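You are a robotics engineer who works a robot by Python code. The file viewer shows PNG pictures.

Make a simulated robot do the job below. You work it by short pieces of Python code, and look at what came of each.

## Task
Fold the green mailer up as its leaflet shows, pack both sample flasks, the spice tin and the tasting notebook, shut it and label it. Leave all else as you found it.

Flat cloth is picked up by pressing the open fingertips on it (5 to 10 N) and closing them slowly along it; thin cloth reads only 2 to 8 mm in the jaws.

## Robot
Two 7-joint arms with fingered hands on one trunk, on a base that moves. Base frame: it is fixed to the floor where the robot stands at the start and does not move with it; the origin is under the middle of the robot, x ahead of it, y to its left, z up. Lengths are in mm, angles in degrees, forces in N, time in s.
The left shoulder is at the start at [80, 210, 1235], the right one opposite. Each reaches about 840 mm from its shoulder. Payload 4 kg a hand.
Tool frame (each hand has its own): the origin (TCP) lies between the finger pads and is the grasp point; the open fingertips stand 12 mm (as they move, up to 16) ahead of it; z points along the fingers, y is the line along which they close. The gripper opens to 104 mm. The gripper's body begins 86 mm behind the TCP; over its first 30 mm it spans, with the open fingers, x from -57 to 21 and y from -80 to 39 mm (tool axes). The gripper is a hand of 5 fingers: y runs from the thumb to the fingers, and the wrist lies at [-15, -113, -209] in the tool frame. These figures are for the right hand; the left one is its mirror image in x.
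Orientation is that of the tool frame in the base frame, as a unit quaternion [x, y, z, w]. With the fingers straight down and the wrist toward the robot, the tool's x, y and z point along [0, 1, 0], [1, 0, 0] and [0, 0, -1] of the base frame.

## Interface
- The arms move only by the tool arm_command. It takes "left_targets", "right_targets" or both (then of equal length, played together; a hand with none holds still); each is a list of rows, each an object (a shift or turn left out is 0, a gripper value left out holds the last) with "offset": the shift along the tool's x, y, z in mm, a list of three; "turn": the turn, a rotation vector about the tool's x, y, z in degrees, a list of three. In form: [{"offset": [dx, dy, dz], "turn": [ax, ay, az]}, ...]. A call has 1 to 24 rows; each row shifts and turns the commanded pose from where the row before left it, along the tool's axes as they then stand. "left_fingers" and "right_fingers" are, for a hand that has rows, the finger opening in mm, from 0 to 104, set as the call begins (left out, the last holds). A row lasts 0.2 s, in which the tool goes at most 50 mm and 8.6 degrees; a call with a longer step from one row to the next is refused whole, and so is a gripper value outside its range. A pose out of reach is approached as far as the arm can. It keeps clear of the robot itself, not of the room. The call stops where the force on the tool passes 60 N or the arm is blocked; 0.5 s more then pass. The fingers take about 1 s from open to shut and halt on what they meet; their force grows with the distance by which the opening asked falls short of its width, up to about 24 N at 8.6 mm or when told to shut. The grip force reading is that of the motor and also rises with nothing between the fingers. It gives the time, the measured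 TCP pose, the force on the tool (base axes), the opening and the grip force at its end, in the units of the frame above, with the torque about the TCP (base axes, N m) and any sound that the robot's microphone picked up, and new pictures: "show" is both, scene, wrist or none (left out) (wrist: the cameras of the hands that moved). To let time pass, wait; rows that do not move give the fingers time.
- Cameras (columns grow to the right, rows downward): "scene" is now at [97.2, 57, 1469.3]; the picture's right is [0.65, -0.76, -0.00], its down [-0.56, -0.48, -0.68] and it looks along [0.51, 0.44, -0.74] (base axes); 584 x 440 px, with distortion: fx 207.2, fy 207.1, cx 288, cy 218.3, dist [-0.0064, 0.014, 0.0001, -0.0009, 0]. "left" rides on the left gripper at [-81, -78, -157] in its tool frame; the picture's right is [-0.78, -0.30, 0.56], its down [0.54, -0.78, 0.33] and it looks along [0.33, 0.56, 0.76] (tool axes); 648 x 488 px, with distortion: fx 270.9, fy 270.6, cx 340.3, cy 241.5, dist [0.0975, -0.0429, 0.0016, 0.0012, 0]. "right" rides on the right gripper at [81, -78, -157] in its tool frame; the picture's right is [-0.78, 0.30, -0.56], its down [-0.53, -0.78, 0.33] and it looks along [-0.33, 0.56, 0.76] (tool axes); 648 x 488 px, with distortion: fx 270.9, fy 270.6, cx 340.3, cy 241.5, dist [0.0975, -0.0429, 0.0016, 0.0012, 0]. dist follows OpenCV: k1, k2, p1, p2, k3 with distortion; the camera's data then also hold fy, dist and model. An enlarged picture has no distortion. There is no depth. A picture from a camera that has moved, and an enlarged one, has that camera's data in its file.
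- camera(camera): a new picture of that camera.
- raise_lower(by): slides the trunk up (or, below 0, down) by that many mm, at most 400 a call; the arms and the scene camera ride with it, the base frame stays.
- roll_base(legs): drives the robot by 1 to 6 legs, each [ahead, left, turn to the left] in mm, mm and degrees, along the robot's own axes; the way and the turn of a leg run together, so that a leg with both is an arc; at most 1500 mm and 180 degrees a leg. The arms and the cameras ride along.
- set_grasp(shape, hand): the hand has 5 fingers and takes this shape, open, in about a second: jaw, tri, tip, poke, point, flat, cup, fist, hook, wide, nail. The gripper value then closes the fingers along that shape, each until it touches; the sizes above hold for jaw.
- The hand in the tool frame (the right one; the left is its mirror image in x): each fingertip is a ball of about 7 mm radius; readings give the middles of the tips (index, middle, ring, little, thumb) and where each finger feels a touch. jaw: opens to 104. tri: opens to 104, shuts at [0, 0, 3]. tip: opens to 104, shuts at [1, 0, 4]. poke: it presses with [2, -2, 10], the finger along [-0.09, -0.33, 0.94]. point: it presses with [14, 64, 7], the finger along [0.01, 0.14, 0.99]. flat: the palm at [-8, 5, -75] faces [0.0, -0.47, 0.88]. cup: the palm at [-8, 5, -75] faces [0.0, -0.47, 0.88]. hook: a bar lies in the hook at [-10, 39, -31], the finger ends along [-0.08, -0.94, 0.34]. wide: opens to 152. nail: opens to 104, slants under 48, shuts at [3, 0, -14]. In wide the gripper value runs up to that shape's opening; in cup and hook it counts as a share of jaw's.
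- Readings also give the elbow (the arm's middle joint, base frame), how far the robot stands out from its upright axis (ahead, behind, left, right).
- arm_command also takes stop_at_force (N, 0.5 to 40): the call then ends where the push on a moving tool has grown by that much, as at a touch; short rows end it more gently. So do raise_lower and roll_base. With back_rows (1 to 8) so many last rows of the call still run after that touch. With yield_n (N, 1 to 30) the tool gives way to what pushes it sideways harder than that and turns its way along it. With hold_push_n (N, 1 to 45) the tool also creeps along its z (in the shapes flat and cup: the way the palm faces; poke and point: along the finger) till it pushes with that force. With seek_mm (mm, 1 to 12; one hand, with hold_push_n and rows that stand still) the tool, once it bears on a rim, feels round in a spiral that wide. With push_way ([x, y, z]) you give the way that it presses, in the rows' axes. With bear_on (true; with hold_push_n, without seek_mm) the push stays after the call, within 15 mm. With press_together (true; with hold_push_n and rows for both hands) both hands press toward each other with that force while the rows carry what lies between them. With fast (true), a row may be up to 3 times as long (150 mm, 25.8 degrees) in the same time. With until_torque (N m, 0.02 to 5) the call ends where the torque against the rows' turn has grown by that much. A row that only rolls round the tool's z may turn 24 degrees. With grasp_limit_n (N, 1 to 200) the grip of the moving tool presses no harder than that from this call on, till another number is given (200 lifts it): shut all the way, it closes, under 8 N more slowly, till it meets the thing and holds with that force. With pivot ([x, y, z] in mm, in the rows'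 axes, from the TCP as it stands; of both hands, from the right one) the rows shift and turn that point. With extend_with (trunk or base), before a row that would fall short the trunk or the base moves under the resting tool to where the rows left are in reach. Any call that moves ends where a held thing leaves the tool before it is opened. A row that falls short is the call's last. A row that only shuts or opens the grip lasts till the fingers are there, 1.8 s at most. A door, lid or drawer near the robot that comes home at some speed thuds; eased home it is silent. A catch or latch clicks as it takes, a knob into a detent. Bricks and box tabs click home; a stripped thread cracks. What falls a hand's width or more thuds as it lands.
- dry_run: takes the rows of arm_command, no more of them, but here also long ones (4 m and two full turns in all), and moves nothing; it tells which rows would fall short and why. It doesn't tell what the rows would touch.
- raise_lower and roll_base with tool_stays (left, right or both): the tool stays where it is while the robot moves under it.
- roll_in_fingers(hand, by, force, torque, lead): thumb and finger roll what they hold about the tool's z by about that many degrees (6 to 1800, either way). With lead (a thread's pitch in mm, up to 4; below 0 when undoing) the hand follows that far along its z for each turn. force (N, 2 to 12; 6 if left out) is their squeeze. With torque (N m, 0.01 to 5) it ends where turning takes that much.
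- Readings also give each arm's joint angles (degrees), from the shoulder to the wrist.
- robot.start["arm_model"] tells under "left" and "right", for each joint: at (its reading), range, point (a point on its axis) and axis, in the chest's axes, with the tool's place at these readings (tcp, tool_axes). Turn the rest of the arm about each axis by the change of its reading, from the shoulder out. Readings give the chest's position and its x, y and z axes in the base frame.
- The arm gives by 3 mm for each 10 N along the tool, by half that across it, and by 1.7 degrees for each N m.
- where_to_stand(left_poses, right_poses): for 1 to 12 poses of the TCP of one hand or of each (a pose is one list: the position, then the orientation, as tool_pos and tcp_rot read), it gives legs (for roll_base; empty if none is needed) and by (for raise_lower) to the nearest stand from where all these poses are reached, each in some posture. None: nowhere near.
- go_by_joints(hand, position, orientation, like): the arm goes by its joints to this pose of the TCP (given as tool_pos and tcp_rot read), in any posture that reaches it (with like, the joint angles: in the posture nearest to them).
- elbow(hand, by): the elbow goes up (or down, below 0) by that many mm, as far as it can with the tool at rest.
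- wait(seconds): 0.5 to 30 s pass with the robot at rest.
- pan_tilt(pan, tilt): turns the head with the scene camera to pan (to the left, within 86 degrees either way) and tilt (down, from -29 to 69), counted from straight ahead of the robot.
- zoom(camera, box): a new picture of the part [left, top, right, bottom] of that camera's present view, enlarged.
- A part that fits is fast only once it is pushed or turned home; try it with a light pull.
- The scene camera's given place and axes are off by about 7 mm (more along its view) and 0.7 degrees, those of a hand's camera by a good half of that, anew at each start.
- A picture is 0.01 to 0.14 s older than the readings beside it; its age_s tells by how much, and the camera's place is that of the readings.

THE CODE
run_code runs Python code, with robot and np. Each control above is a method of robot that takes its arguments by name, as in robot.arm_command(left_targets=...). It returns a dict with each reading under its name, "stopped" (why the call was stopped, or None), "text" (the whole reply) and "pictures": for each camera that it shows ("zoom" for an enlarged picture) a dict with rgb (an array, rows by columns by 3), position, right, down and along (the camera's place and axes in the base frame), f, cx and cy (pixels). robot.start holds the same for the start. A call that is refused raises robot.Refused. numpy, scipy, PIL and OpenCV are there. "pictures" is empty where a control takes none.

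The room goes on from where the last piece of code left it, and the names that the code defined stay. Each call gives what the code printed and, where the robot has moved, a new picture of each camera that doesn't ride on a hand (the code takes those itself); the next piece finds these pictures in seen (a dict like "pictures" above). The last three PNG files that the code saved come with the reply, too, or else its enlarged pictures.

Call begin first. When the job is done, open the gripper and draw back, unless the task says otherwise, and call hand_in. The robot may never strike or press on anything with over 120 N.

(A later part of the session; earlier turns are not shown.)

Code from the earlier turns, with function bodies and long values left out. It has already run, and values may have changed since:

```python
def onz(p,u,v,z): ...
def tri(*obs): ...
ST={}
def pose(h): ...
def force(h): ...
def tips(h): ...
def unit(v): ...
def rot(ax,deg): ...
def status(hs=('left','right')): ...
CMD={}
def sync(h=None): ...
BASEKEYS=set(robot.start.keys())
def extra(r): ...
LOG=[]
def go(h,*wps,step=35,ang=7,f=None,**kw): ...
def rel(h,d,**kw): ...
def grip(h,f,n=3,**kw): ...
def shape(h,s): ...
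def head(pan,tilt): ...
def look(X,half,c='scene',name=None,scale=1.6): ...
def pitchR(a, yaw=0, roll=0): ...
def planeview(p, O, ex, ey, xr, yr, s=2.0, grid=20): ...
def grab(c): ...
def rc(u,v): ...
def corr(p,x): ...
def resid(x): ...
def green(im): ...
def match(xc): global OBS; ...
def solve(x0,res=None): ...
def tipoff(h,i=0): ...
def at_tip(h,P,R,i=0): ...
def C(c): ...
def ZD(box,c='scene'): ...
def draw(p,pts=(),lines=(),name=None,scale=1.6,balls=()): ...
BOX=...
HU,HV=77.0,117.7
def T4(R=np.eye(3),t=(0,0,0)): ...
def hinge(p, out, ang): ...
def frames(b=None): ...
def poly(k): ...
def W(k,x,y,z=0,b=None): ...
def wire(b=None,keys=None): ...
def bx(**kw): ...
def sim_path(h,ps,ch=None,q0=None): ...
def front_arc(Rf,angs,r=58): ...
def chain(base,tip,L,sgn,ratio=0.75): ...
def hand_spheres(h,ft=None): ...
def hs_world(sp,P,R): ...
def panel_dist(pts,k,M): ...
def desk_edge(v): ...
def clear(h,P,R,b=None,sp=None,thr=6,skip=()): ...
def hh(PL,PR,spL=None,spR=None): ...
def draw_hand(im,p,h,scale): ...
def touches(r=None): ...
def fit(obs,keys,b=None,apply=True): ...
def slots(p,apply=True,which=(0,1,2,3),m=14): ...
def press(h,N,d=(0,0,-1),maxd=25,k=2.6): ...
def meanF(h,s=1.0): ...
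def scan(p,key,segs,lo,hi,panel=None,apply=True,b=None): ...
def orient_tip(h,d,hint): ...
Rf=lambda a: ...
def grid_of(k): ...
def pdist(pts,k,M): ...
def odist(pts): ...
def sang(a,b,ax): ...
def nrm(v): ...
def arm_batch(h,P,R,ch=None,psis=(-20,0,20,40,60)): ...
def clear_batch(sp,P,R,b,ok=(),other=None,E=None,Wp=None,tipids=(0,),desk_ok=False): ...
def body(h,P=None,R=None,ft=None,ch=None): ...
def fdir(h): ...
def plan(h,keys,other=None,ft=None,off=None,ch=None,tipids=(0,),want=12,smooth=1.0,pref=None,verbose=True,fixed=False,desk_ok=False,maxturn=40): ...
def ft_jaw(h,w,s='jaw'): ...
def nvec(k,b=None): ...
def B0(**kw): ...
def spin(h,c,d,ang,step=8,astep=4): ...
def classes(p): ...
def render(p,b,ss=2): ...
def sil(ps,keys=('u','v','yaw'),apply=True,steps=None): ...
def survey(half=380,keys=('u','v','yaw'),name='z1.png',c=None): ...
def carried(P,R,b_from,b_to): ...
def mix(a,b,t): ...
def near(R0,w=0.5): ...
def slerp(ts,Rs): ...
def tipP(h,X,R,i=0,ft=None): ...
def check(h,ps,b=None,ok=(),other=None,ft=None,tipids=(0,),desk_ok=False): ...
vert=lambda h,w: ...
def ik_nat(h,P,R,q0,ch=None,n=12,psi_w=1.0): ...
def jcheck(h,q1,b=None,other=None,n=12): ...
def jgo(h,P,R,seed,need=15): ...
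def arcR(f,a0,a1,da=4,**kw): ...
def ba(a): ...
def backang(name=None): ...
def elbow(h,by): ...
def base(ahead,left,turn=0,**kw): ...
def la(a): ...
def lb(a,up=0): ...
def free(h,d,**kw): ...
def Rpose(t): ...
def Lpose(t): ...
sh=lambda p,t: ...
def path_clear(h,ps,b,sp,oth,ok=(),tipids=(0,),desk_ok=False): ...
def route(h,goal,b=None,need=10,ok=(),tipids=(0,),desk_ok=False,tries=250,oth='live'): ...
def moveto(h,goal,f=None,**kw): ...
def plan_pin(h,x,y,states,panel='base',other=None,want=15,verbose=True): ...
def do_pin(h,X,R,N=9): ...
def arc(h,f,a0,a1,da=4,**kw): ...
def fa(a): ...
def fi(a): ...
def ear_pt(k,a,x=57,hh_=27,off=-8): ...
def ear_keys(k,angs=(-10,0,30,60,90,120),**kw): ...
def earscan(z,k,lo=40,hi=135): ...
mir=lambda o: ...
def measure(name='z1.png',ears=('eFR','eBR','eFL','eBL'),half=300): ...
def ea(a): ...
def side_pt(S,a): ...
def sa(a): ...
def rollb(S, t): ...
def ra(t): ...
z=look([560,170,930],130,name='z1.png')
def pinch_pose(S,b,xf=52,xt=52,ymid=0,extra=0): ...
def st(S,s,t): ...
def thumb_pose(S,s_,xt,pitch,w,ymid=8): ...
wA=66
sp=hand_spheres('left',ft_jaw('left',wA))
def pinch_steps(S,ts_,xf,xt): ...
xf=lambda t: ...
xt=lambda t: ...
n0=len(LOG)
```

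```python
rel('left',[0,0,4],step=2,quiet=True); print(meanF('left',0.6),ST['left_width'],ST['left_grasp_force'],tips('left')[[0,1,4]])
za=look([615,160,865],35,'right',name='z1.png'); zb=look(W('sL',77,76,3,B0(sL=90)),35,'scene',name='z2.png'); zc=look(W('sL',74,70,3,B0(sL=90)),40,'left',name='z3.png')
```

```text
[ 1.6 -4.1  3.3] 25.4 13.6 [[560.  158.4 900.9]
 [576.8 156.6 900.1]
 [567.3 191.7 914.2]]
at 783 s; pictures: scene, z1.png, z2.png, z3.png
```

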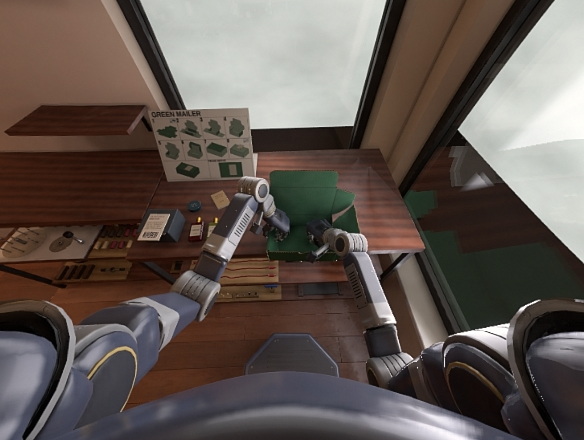

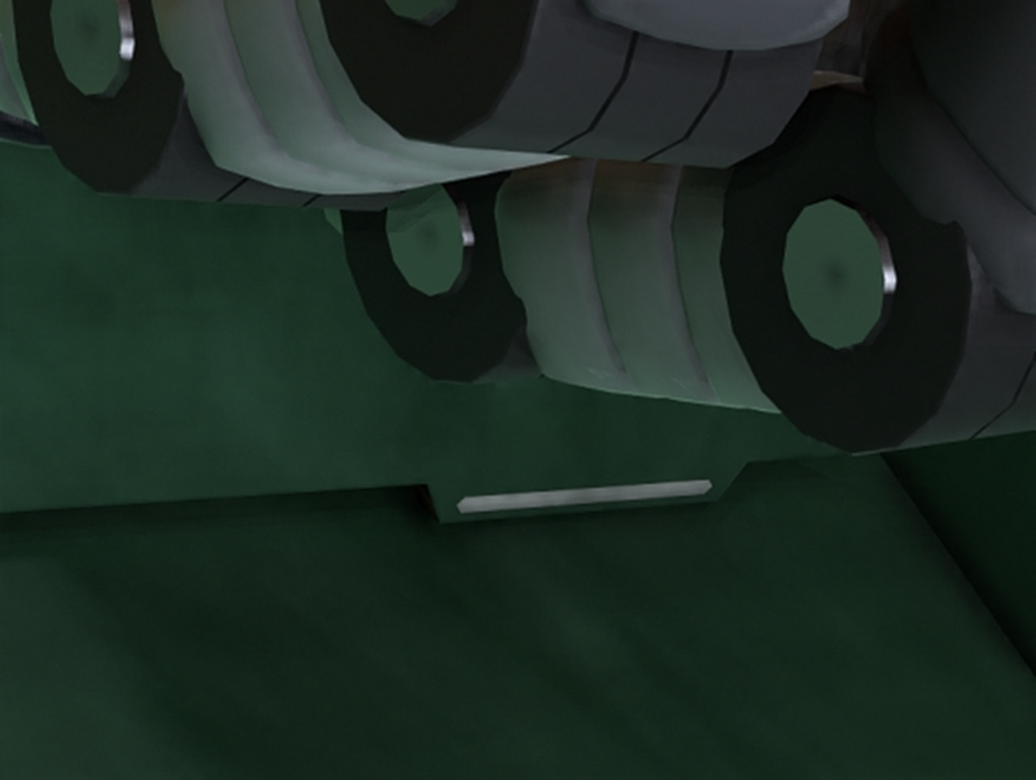

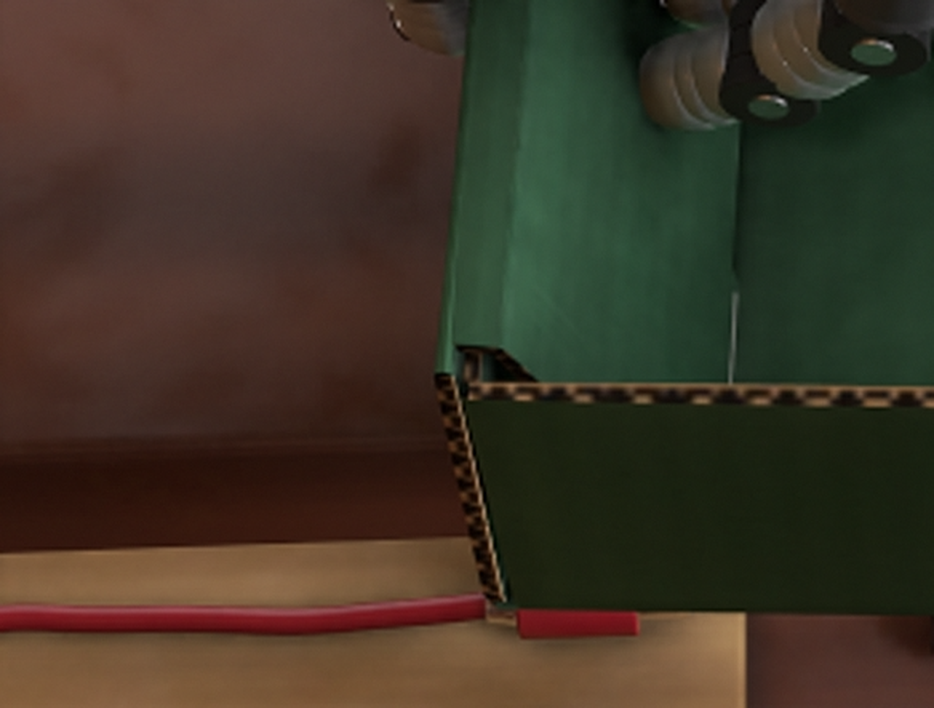

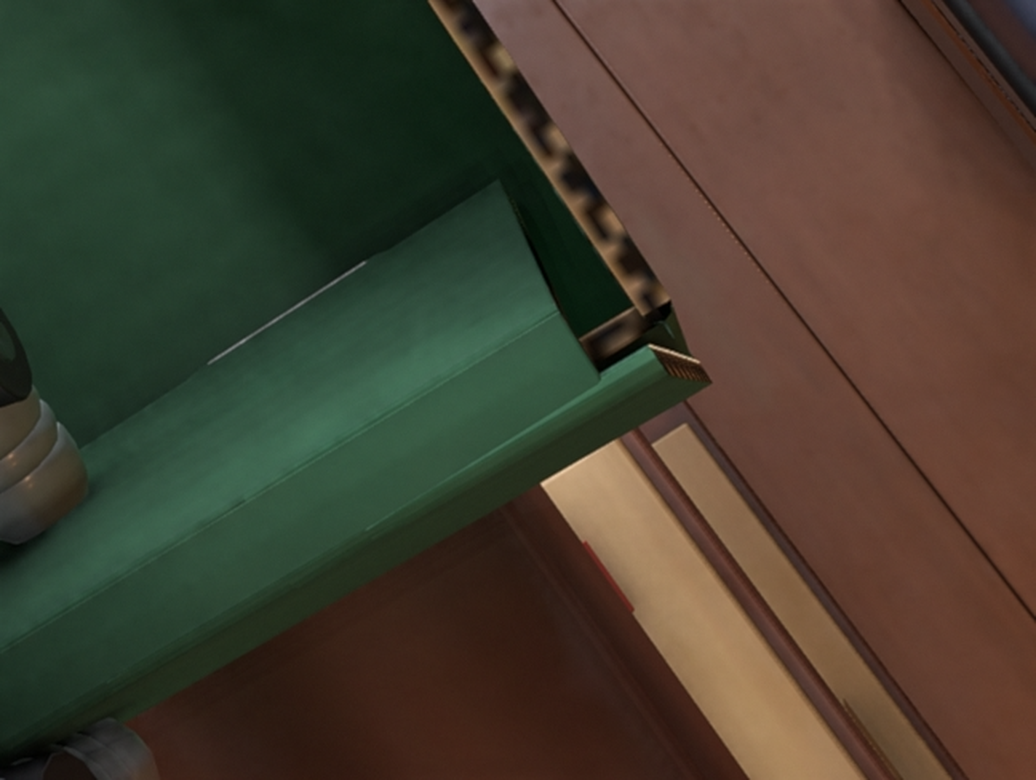

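```python
Mi=np.linalg.inv(frames()['base']); inb=lambda X:(Mi@np.append(X,1))[:3]
print('tab corners on the floor',inb(onz(za,440/1.6,521/1.6,861.5)),inb(onz(za,716/1.6,501/1.6,861.5)))
print('front bead',tri((zb,733/1.6,337/1.6),(zc,288/1.6,311/1.6))[1],inb(tri((zb,733/1.6,337/1.6),(zc,288/1.6,311/1.6))[0]))
print('b2 corner',inb(tri((zb,500/1.6,349/1.6),(zc,556/1.6,312/1.6))[0]),'b1 corner',inb(tri((zb,457/1.6,346/1.6),(zc,597/1.6,379/1.6))[0]))
def tilt(h,deg,about,d=(0,0,0),**kw):
    P,R=CMD[h]; Q=rot(R[:,0],-deg); return go(h,(about+Q@(P-about)+np.array(d,float),Q@R),step=2,ang=2,quiet=True,**kw)
def sounds(n0): return [l for t in LOG[n0:] for l in t.split('\n') if any(w in l for w in('sound','click','heard','thud','crack'))]
n0=len(LOG); print((rot(CMD['left'][1][:,0],-10)@CMD['left'][1])[:,1])
for i in range(2):
    tilt('left',6,tips('left')[4],(0,-1,0.5)); print(meanF('left',0.5),ST['left_width'],ST['left_grasp_force'],tips('left')[[0,1,4]].ravel())
print(sounds(n0)); za=look([615,160,865],45,'right',name='z1.png')
```

```text
tab corners on the floor [29.3 87.3  1.5] [55.5 86.9  1.5]
front bead [2.0, 2.0] [-43.4  86.4  14. ]
b2 corner [-75.2 110.7  76.6] b1 corner [-74.9 116.5  76.7]
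[-0.  -1.  -0.2]
[-0.2  0.7  0.8] 19.7 13.4 [560.7 159.3 902.6 577.7 158.  903.1 567.2 189.4 913. ]
[-0.2  2.9 -0.1] 18.6 9.1 [558.5 160.8 907.6 576.3 160.2 907.5 564.2 190.6 912.4]
[]
at 786 s; pictures: scene, z1.png
```

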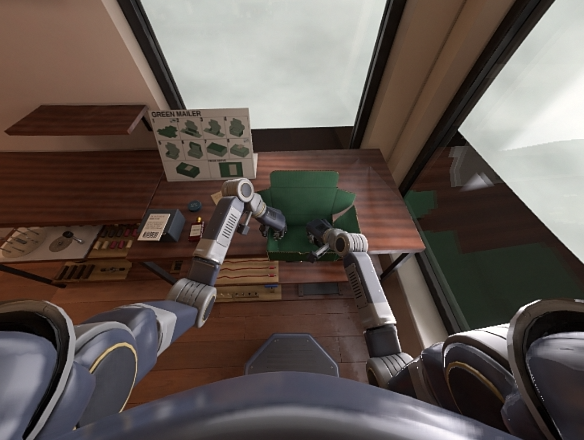

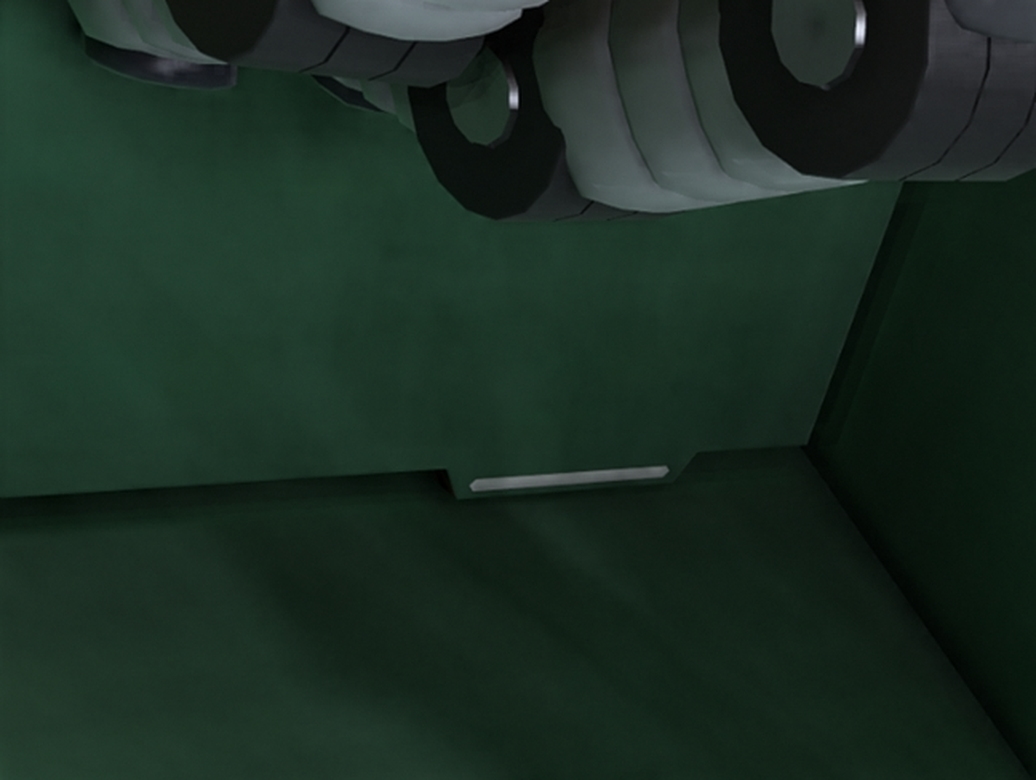

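```python
n0=len(LOG)
for wv,dg,d in ((10,3,(0,1.5,0.5)),(4,3,(0,1.5,0.5))):
    tilt('left',dg,tips('left')[4],d,f=wv); print(meanF('left',0.8),ST['left_width'],ST['left_grasp_force'],tips('left')[[0,1,4]].ravel())
print(sounds(n0),extra(ST).keys()); za=look([615,165,865],45,'right',name='z1.png'); zb=look(W('sL',77,76,3,B0(sL=90)),45,'scene',name='z2.png')
```

```text
[-0.3  0.1 -0.8] 14.9 13.7 [561.6 160.7 909.  578.5 159.7 910.1 567.4 189.6 913.6]
[-0.1 -1.5 -0.1] 15.0 13.8 [562.7 159.9 908.6 579.  159.2 910.4 568.1 188.  912.2]
[] dict_keys(['left_mean force', 'right_mean force', "right joints allow a turn about the tool's z of", "left joints allow a turn about the tool's z of", 'stopped in row 11 (left hand)', 'left_touch', 'stopped in row 5 (left hand)', 'left_still pressing with', 'right_touch', 'stopped in row 4 (left hand)', 'stopped in row 6 (left hand)', 'stopped in row 9 (left hand)', 'stopped in row 7 (right hand)', 'stopped in row 8 (left hand)', 'stopped in row 18 (left hand)', 'right hand out of reach, approached as far as the arm can', 'stopped in row 7 (left hand)', 'stopped in row 8 (right hand)', 'stopped in row 6 (right hand)'])
at 790 s; pictures: scene, z1.png, z2.png
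```

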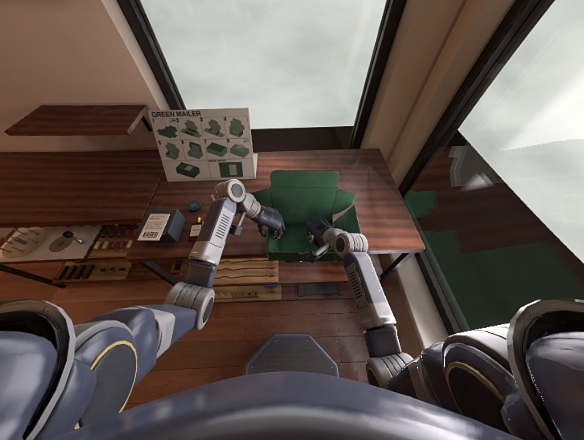

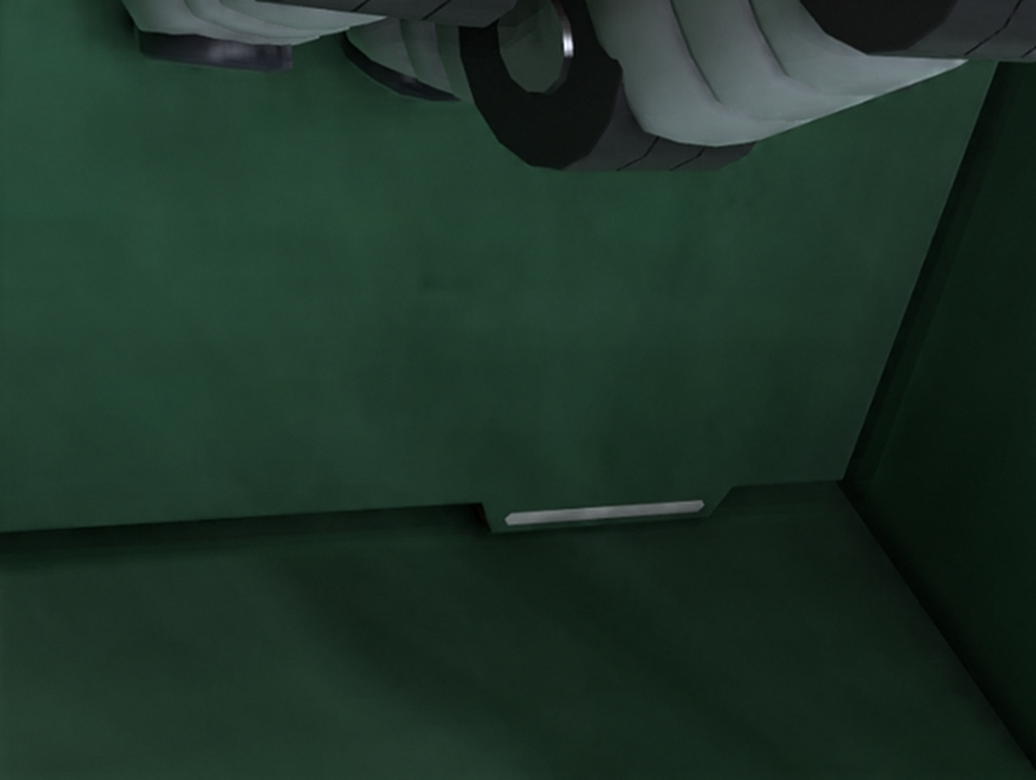

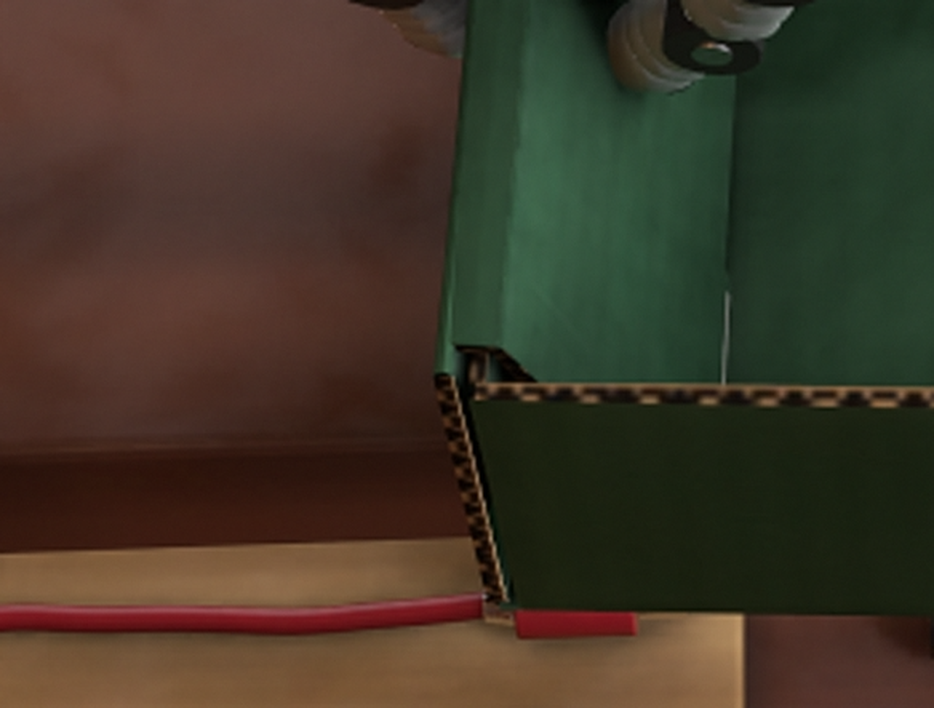

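```python
def low_pose(S,w,hgt,pitch=0,ymid=8,gap=0):
    h='left' if S=='L' else 'right'; sg=1 if S=='L' else -1
    return tipP(h,W('base',-ymid,sg*(HV+8+gap),hgt),pitchR(pitch,BOX['yaw']-90*sg),4,ft_jaw(h,w))
for w_,hg in ((48,50),(46,28),(30,24),(10,24)):
    sp=hand_spheres('left',ft_jaw('left',w_)); pp=low_pose('L',w_,hg); print(w_,pp[0],{k:v for k,v in clear('left',*pp,st('L',90,{48:135,46:140,30:160,10:180}[w_]),sp,thr=3).items()},hh(pp,pose('right'),sp))
go('left',low_pose('L',32,52,5),f=32,step=4,ang=3,quiet=True)
go('left',low_pose('L',50,50,0,gap=1),f=50,step=5,ang=3,quiet=True); print(force('left'),tips('left')[[0,1,4]].ravel())
go('left',low_pose('L',50,25,0,gap=1),step=4,quiet=True,stop_at_force=10); print(force('left'),tips('left')[[0,1,4]].ravel())
za=look([600,160,885],90,'right',name='z1.png')
```

```text
48 [567.1 160.2 912.5] {('eFL', 14): 2.8, ('eFL', 4): -0.1, ('sL', 14): 2.9, ('sL', 4): -0.0} (45, 11, 10)
46 [567.1 161.2 890.5] {('eFL', 14): 2.9, ('eFL', 4): -0.0, ('sL', 14): 3.0, ('sL', 4): -0.0, ('b2L', 10): -0.2, ('b2L', 0): -6.3, ('b2L', 11): -0.8, ('b2L', 1): -6.9, ('b2L', 12): 1.8, ('b2L', 2): -4.4} (48, 11, 10)
30 [567.2 169.2 886.5] {('eFL', 4): -0.0, ('sL', 4): -0.0, ('b2L', 0): 0.9, ('b2L', 1): 0.6, ('b2L', 2): 2.0} (61, 11, 10)
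10 [567.3 179.2 886.5] {('eFL', 4): -0.0, ('sL', 4): -0.0, ('b2L', 0): 1.3, ('b2L', 1): 1.3, ('b2L', 2): 1.3, ('b2L', 3): 2.3} (78, 11, 10)
[-1.2 -0.2  1.2] [560.4 131.2 911.5 578.7 130.1 910.7 568.7 191.7 911.6]
[-0.6 -0.3  1. ] [559.2 127.4 886.1 576.2 127.3 885.9 566.2 191.6 887.3]
at 795 s; pictures: scene, z1.png
```

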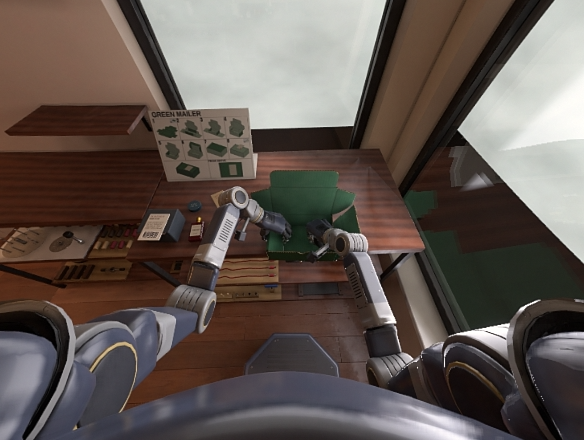

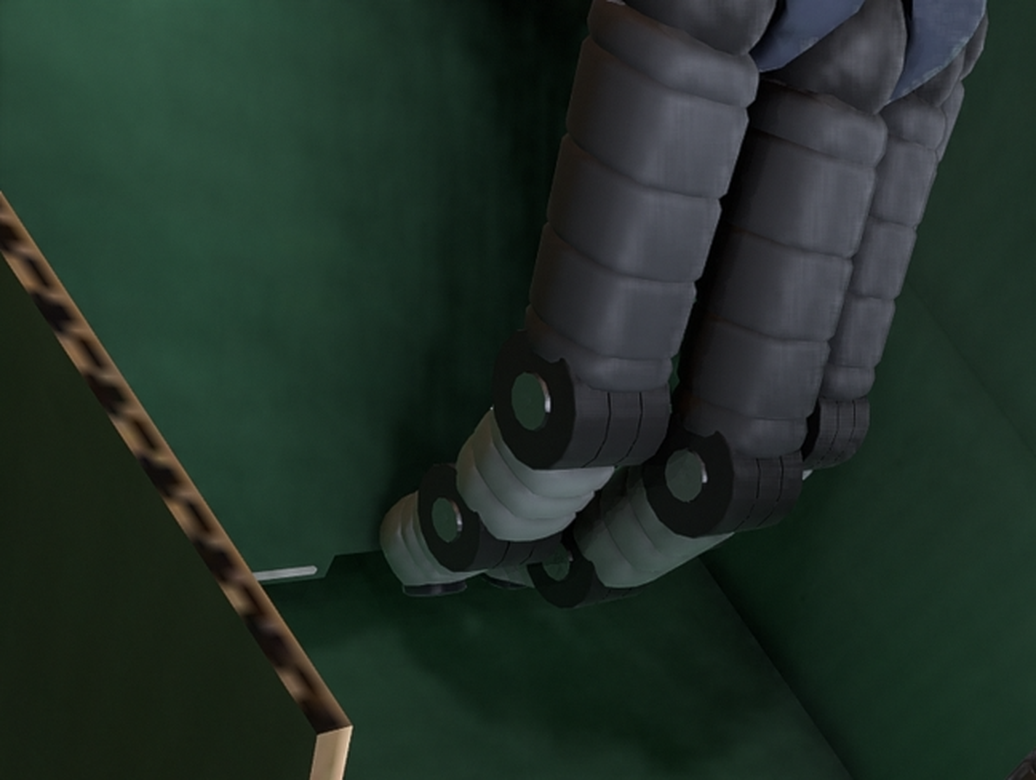

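```python
n0=len(LOG)
def squeeze(S,w,wcmd,hgt,pitch=0,**kw):
    h='left' if S=='L' else 'right'
    go(h,low_pose(S,w,hgt,pitch),f=wcmd,step=3,ang=3,quiet=True,**kw); F=meanF(h,0.5)
    print(w,wcmd,'->',ST[h+'_width'],'g',ST[h+'_grasp_force'],'F',F,'tips',np.array([inb(t) for t in tips(h)[[0,1,4]]])[:,1:].ravel())
squeeze('L',42,42,25,grasp_limit_n=200); squeeze('L',35,35,24); squeeze('L',30,24,23); 
za=look([615,165,865],60,'right',name='z1.png')
squeeze('L',24,12,23)
print(sounds(n0)); za=look([615,165,865],60,'right',name='z2.png')
```

```text
42 42 -> 37.6 g 2.3 F [-0.7  3.  -0.1] tips [ 75.1  26.4  74.   26.4 125.   25.7]
35 35 -> 34.5 g 0.7 F [0.4 0.5 0.9] tips [ 77.6  26.7  77.2  25.3 125.6  27.2]
30 24 -> 24.8 g 5.7 F [0.5 4.6 1.9] tips [ 90.1  23.5  87.5  24.4 124.5  25.2]
24 12 -> 18.9 g 22.3 F [ 0.4  3.1 -0.3] tips [ 92.7  24.6  92.   24.8 123.9  27. ]
[]
at 800 s; pictures: scene, z1.png, z2.png
```

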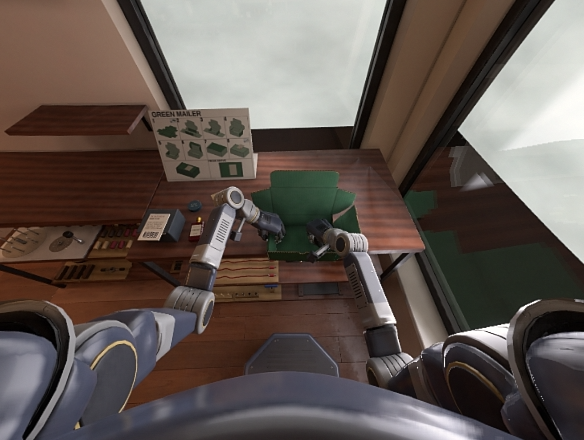

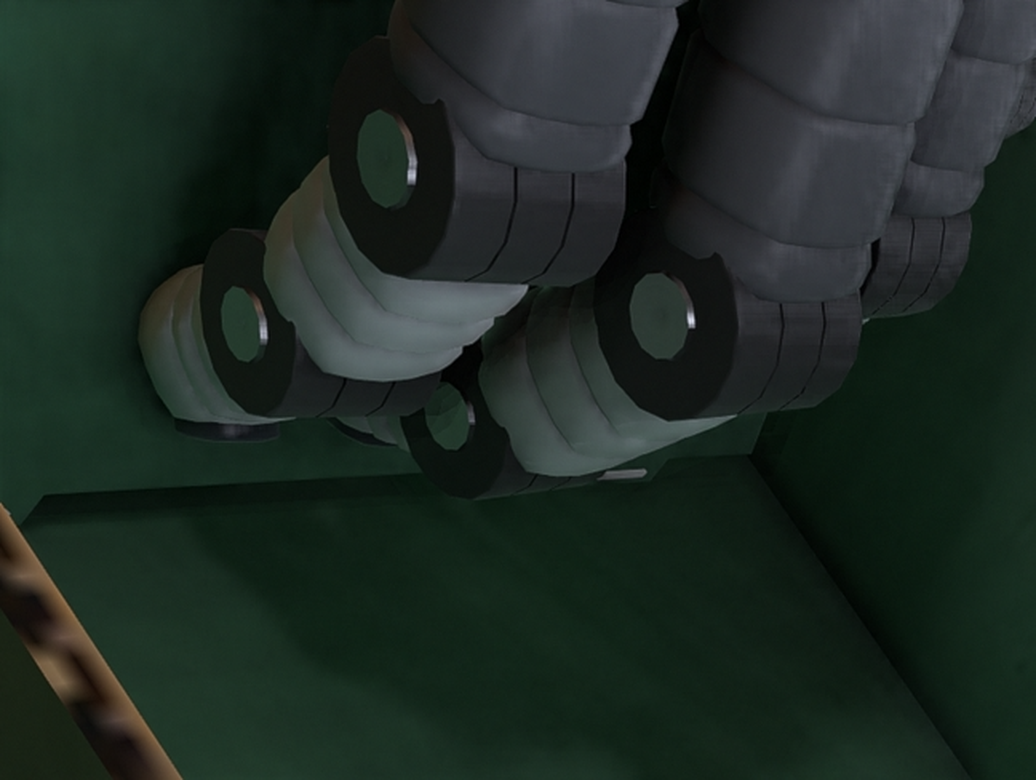

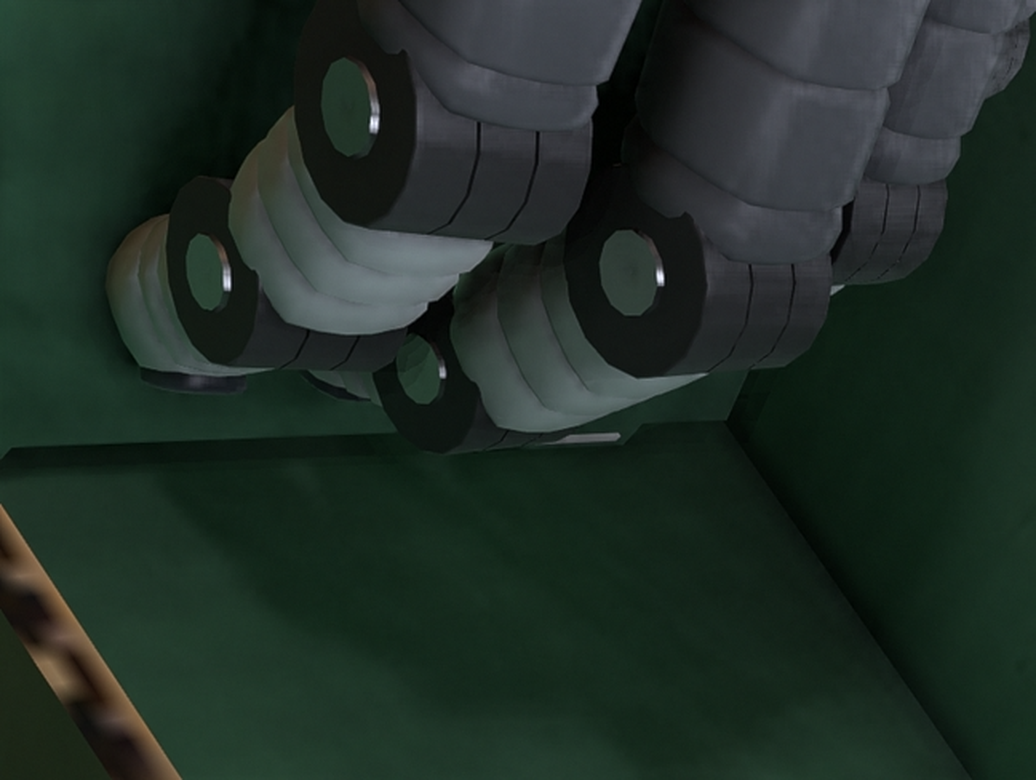

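```python
n0=len(LOG)
def rep(h): 
    F=meanF(h,0.6); print(ST[h+'_width'],'g',ST[h+'_grasp_force'],'F',F,'tips',np.array([inb(t) for t in tips(h)[[0,1,2,4]]])[:,1:].ravel())
squeeze('L',20,0,23)
for dg in (4,4):
    tilt('left',dg,tips('left')[4],(0,0.5,0.5)); rep('left')
print(sounds(n0)); za=look([615,165,865],45,'right',name='z1.png'); zb=look(W('sL',77,76,3,B0(sL=90)),45,'scene',name='z2.png')
```

```text
20 0 -> 19.0 g 24.6 F [-0.3  3.2  0.2] tips [ 96.8  24.8  95.8  24.7 125.1  26.6]
14.1 g 23.7 F [-0.1  5.7 -0.9] tips [ 99.7  25.1  97.9  25.5  97.8  29.6 122.6  25.2]
12.2 g 24.1 F [-0.8  6.6  0.6] tips [103.6  29.  102.6  28.6 102.   31.2 120.5  27.6]
[]
at 804 s; pictures: scene, z1.png, z2.png
```

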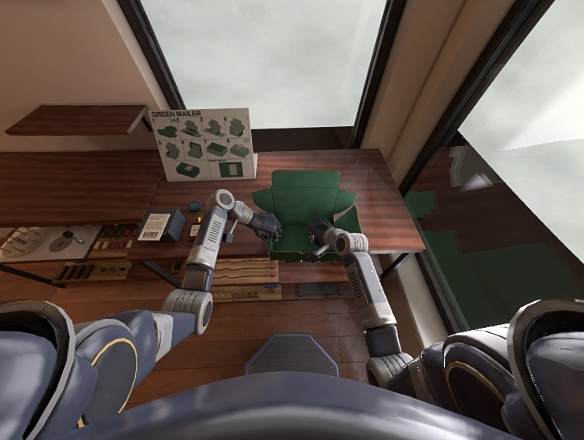

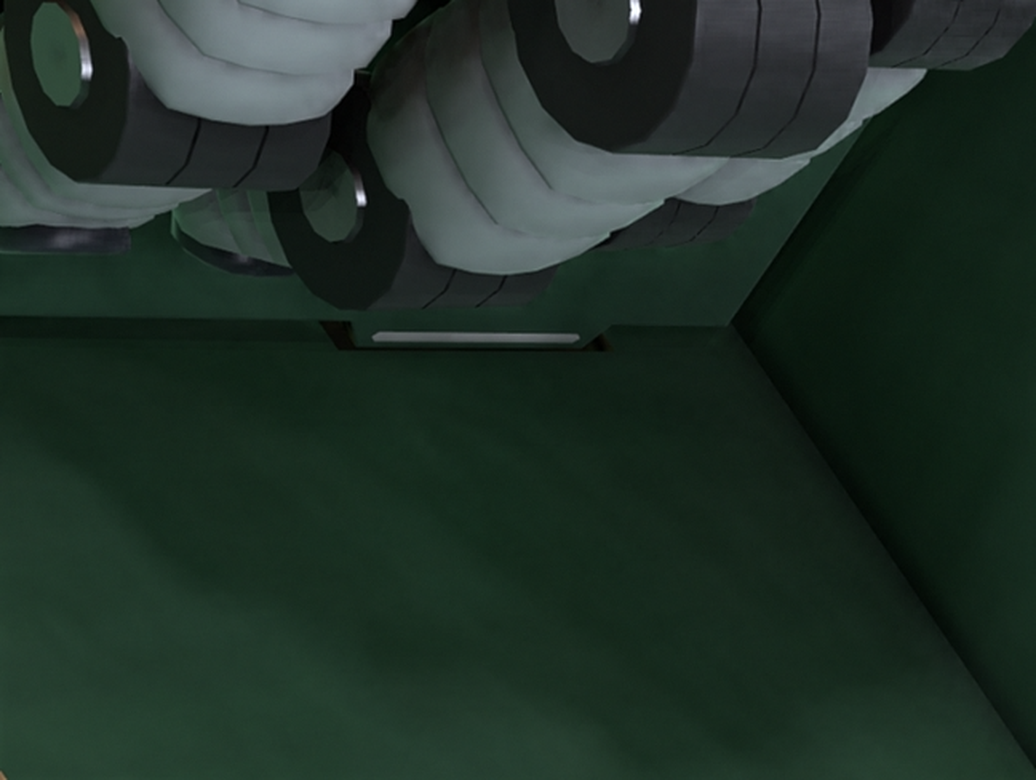

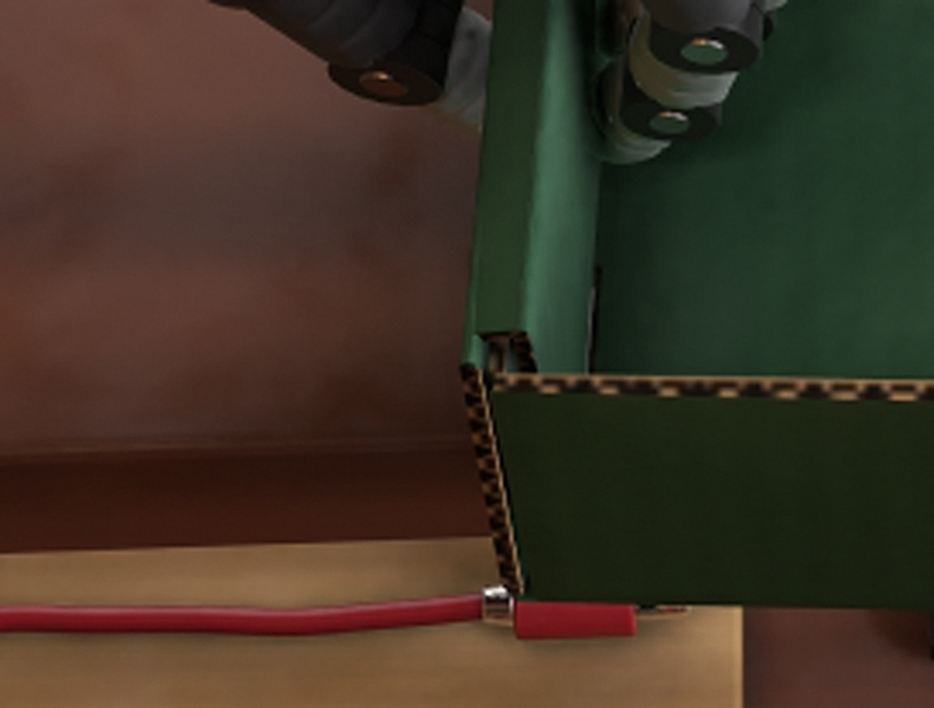

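```python
n0=len(LOG)
for dg,d in ((-4,(0,1.5,-1)),(-4,(0,0.5,-1.5)),(-3,(0,0,-1.5))):
    tilt('left',dg,tips('left')[4],d); rep('left'); print(sounds(n0))
za=look([615,172,865],45,'right',name='z1.png'); zb=look(W('sL',77,76,3,B0(sL=90)),45,'scene',name='z2.png')
```

```text
10.5 g 24.4 F [-0.5  2.1 -0.1] tips [102.7  25.8 102.3  26.6 102.3  29.5 120.3  26.9]
[]
9.9 g 23.7 F [-0.8  2.   1.4] tips [102.5  24.9 102.1  25.6 102.   28.5 121.7  25.8]
[]
9.9 g 24.2 F [-0.3  2.   2.4] tips [101.3  23.5 102.   25.  101.1  27.1 120.4  25.4]
[]
at 809 s; pictures: scene, z1.png, z2.png
```

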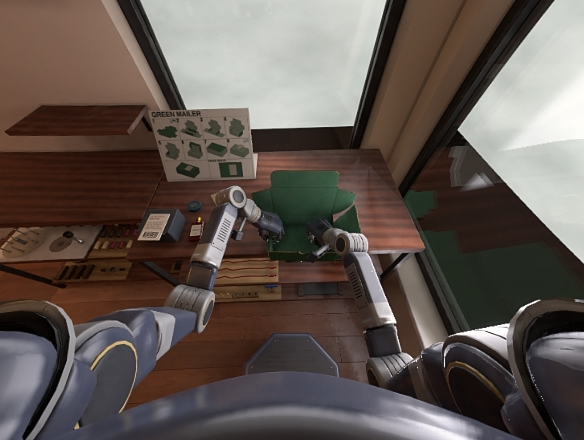

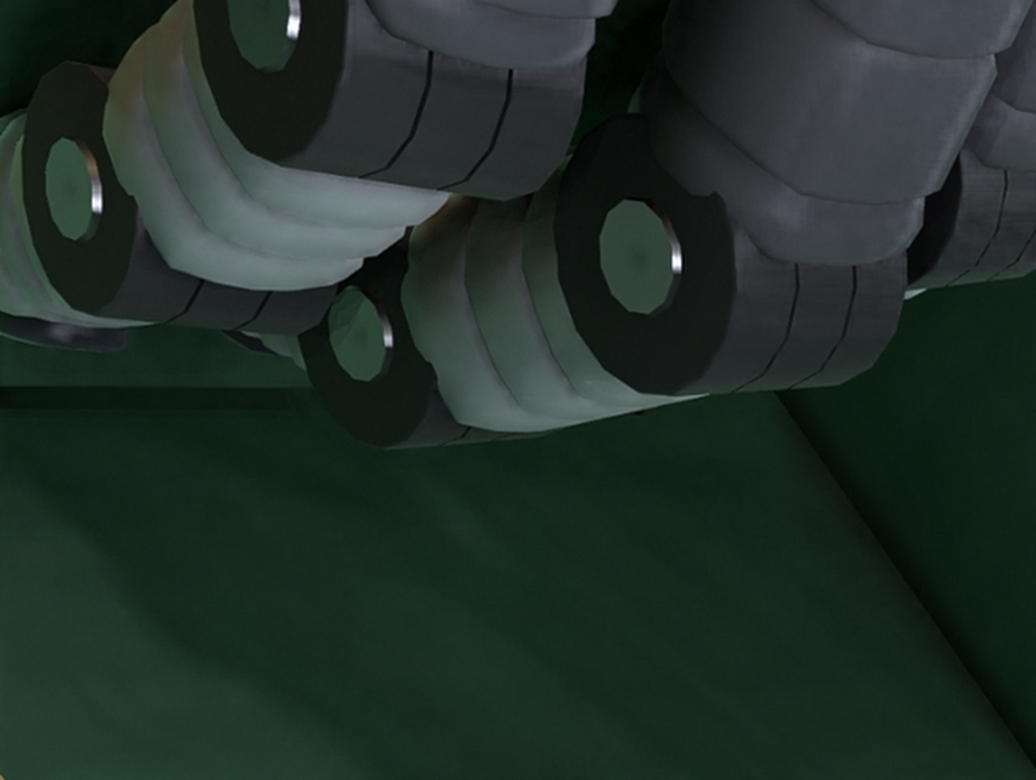

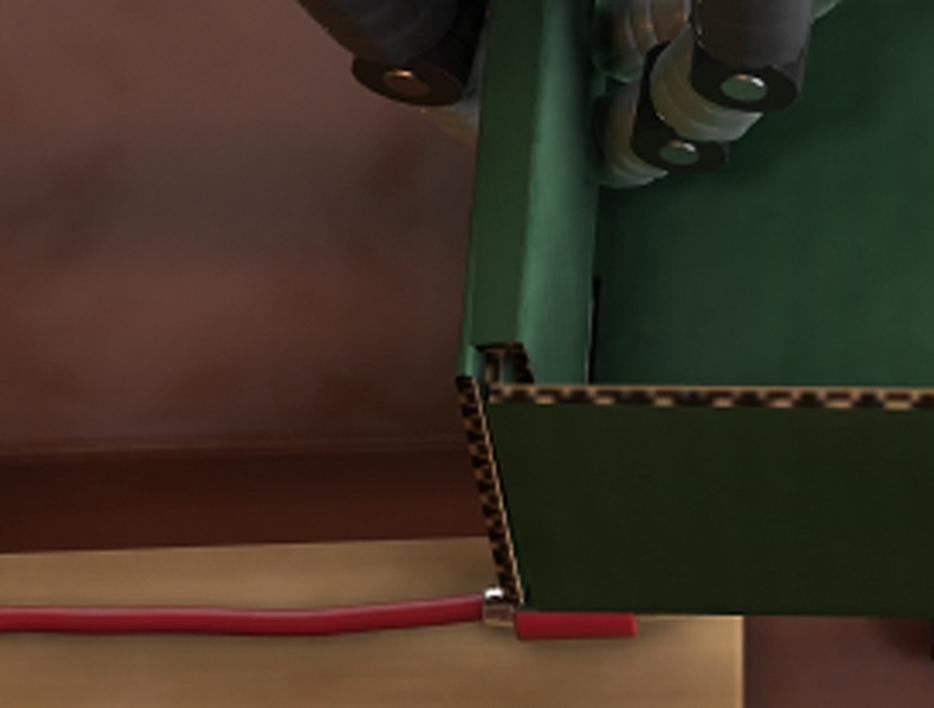

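```python
n0=len(LOG)
for dg,d in ((-4,(0,0,-1.5)),(-4,(0,0,-1.5))):
    tilt('left',dg,tips('left')[4],d); rep('left'); print(sounds(n0))
print(LOG[-1][-900:])
zc=look(W('base',-41,110,3),35,'left',name='z3.png')
grip('left',16,n=4,quiet=True); rep('left'); grip('left',24,n=3,quiet=True); rep('left')
za=look([600,172,875],65,'right',name='z1.png'); zb=look(W('sL',77,76,3,B0(sL=90)),45,'scene',name='z2.png')
```

```text
10.3 g 24.1 F [-0.6  1.3  7.9] tips [103.1  22.4 101.7  24.  100.5  27.3 120.   25.6]
[]
10.3 g 24.0 F [-0.8  0.9  8.5] tips [102.9  22.7 101.   23.4 101.5  27.  120.4  26. ]
[]
, 30.0, -22.5, 68.5, 36.3, -89.1, -73.9]
left_elbow: [159.7, 417.6, 1060.4]
right_tool_pos: [531.2, 226.8, 872.1]
right_tcp_rot: [0.336, 0.937, 0.086, 0.032]
right_wrist_force: [0.9, -0.6, 10.5]
right_torque: [0.01, 0.08, 0.02]
right_width: 0.0
right_grasp_force: 0.1
right_shape: poke
right_fingertips: [[4.2, -7.1, -0.4], [-8.7, -3.8, -46.7], [-25.2, -6.9, -56.1], [-37.6, -8.2, -61.2], [6.5, -4.4, -40.7]]
right_touch: [[7.6, -6.3, 8.8], -, -, -, -]
right_joint angles: [-10.3, 2.3, 1.7, 89.2, 21.1, -48.0, -29.3]
right_elbow: [183.5, -43.1, 1028.0]
left joints allow a turn about the tool's z of: [90.0, -220.0]
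trunk travel left (down, up): [-704.0, 136.0]
robot x, y, heading: [46.1, 127.9, 20.6]
stands out: [542.0, 270.0, 289.0, 285.0]
chest position: [43.6, 127.6, 1328.7]
chest axes: [[0.9367, 0.3502, -0.0001], [-0.3502, 0.9367, 0.0002], [0.0002, -0.0002, 1.0]]
head pan, tilt: [0.1, 54.9]
18.0 g 0.1 F [-0.2 -0.6 -1.3] tips [100.4  21.   98.5  21.7  98.5  26.6 123.9  27.4]
23.7 g 0.0 F [-0.7  0.2 -0.7] tips [ 91.8  19.2  93.6  19.4  91.   23.  130.4  27. ]
at 816 s; pictures: scene, z3.png, z1.png, z2.png
```

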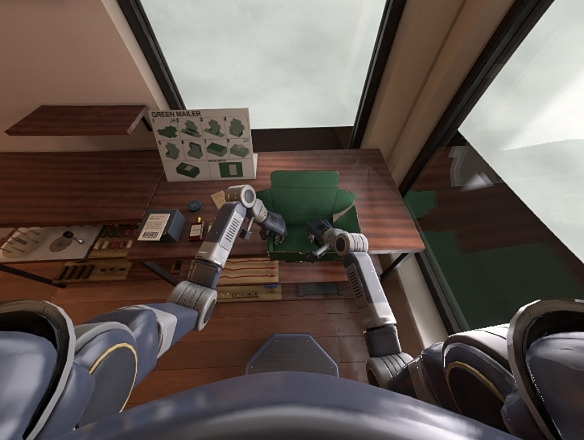

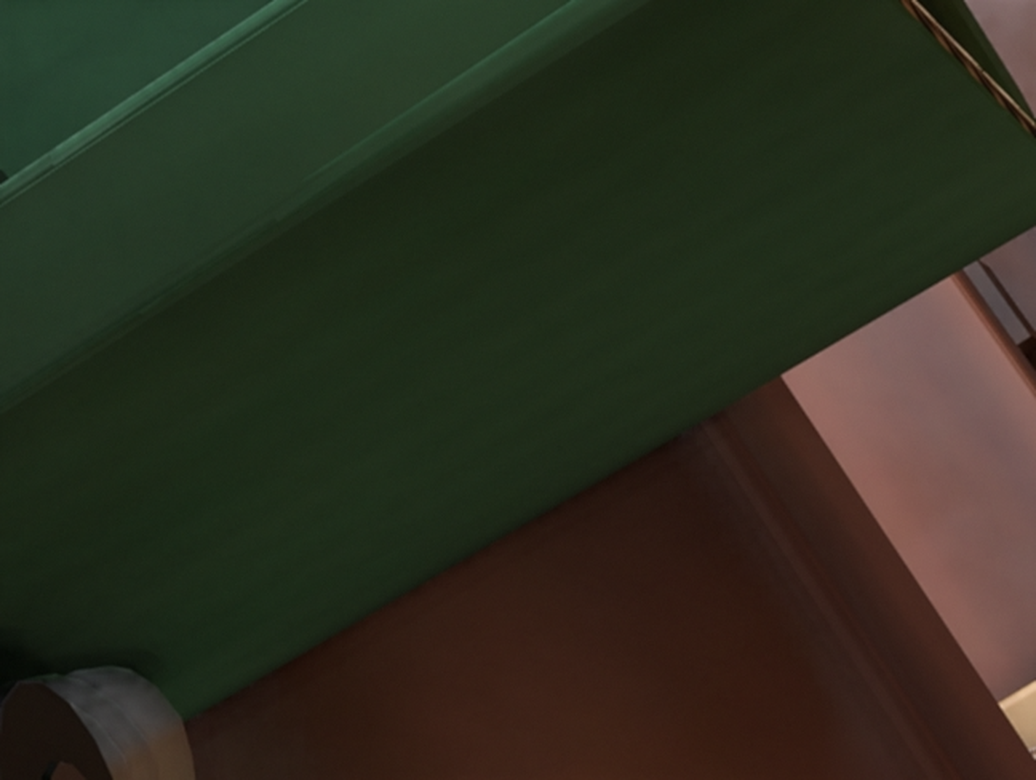

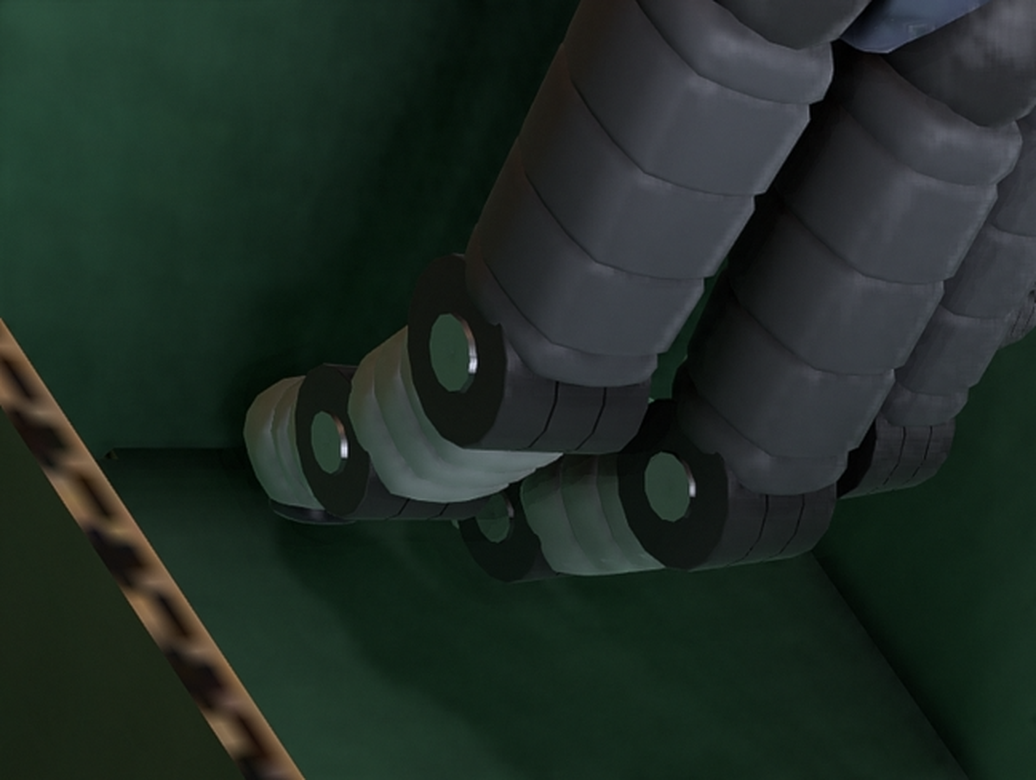

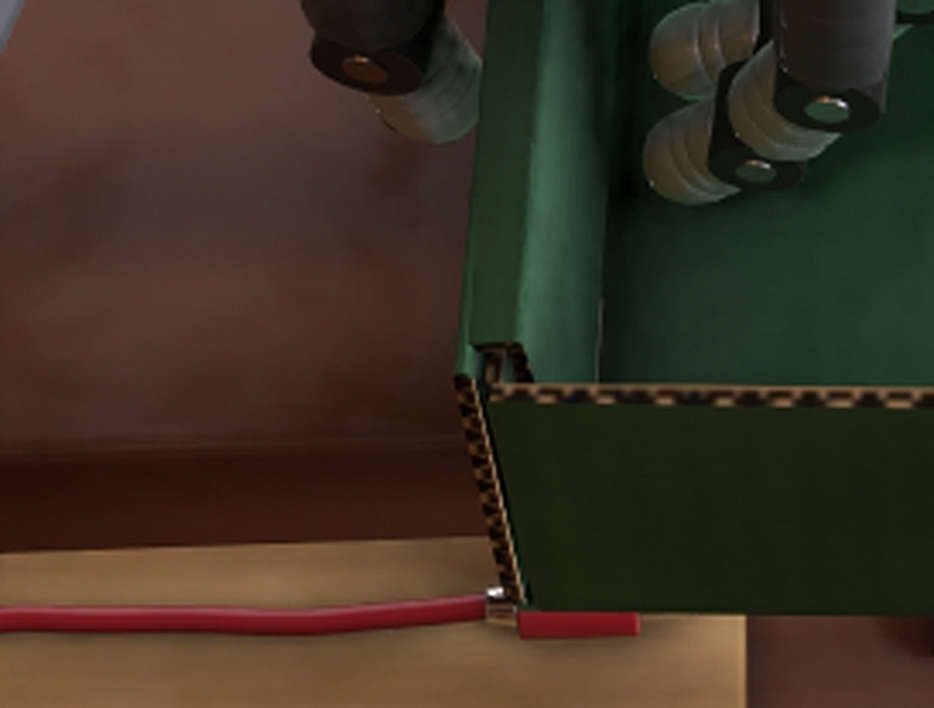

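```python
grip('left',40,n=2,quiet=True); sync('left'); rel('left',[0,0,85],step=15,quiet=True); go('left',([545,280,1010],pitchR(15,-70,-10)),quiet=True)
BOX.update(sL=90,b1L=90,b2L=90)
za=look(W('base',41,110,3),28,'right',name='z1.png'); zb=look(W('base',0,110,30),90,'scene',name='z2.png'); zc=look(W('base',0,110,30),100,'right',name='z3.png')
print(set(l.split(':')[0] for t in LOG for l in t.split('\n'))-BASEKEYS)
```

```text
{'left_touch', 'stopped in row 9 (left hand)', 'right_touch', 'stopped in row 4 (left hand)', 'stopped in row 7 (right hand)', 'left_mean force', 'stopped in row 18 (left hand)', 'stopped in row 8 (right hand)', 'left_still pressing with', 'stopped in row 8 (left hand)', 'stopped in row 6 (right hand)', "right joints allow a turn about the tool's z of", 'heard', "left joints allow a turn about the tool's z of", 'stopped in row 6 (left hand)', 'right_mean force', 'stopped in row 5 (left hand)', 'stopped in row 11 (left hand)', 'right hand out of reach, approached as far as the arm can', 'stopped in row 7 (left hand)'}
at 821 s; pictures: scene, z1.png, z2.png, z3.png
```

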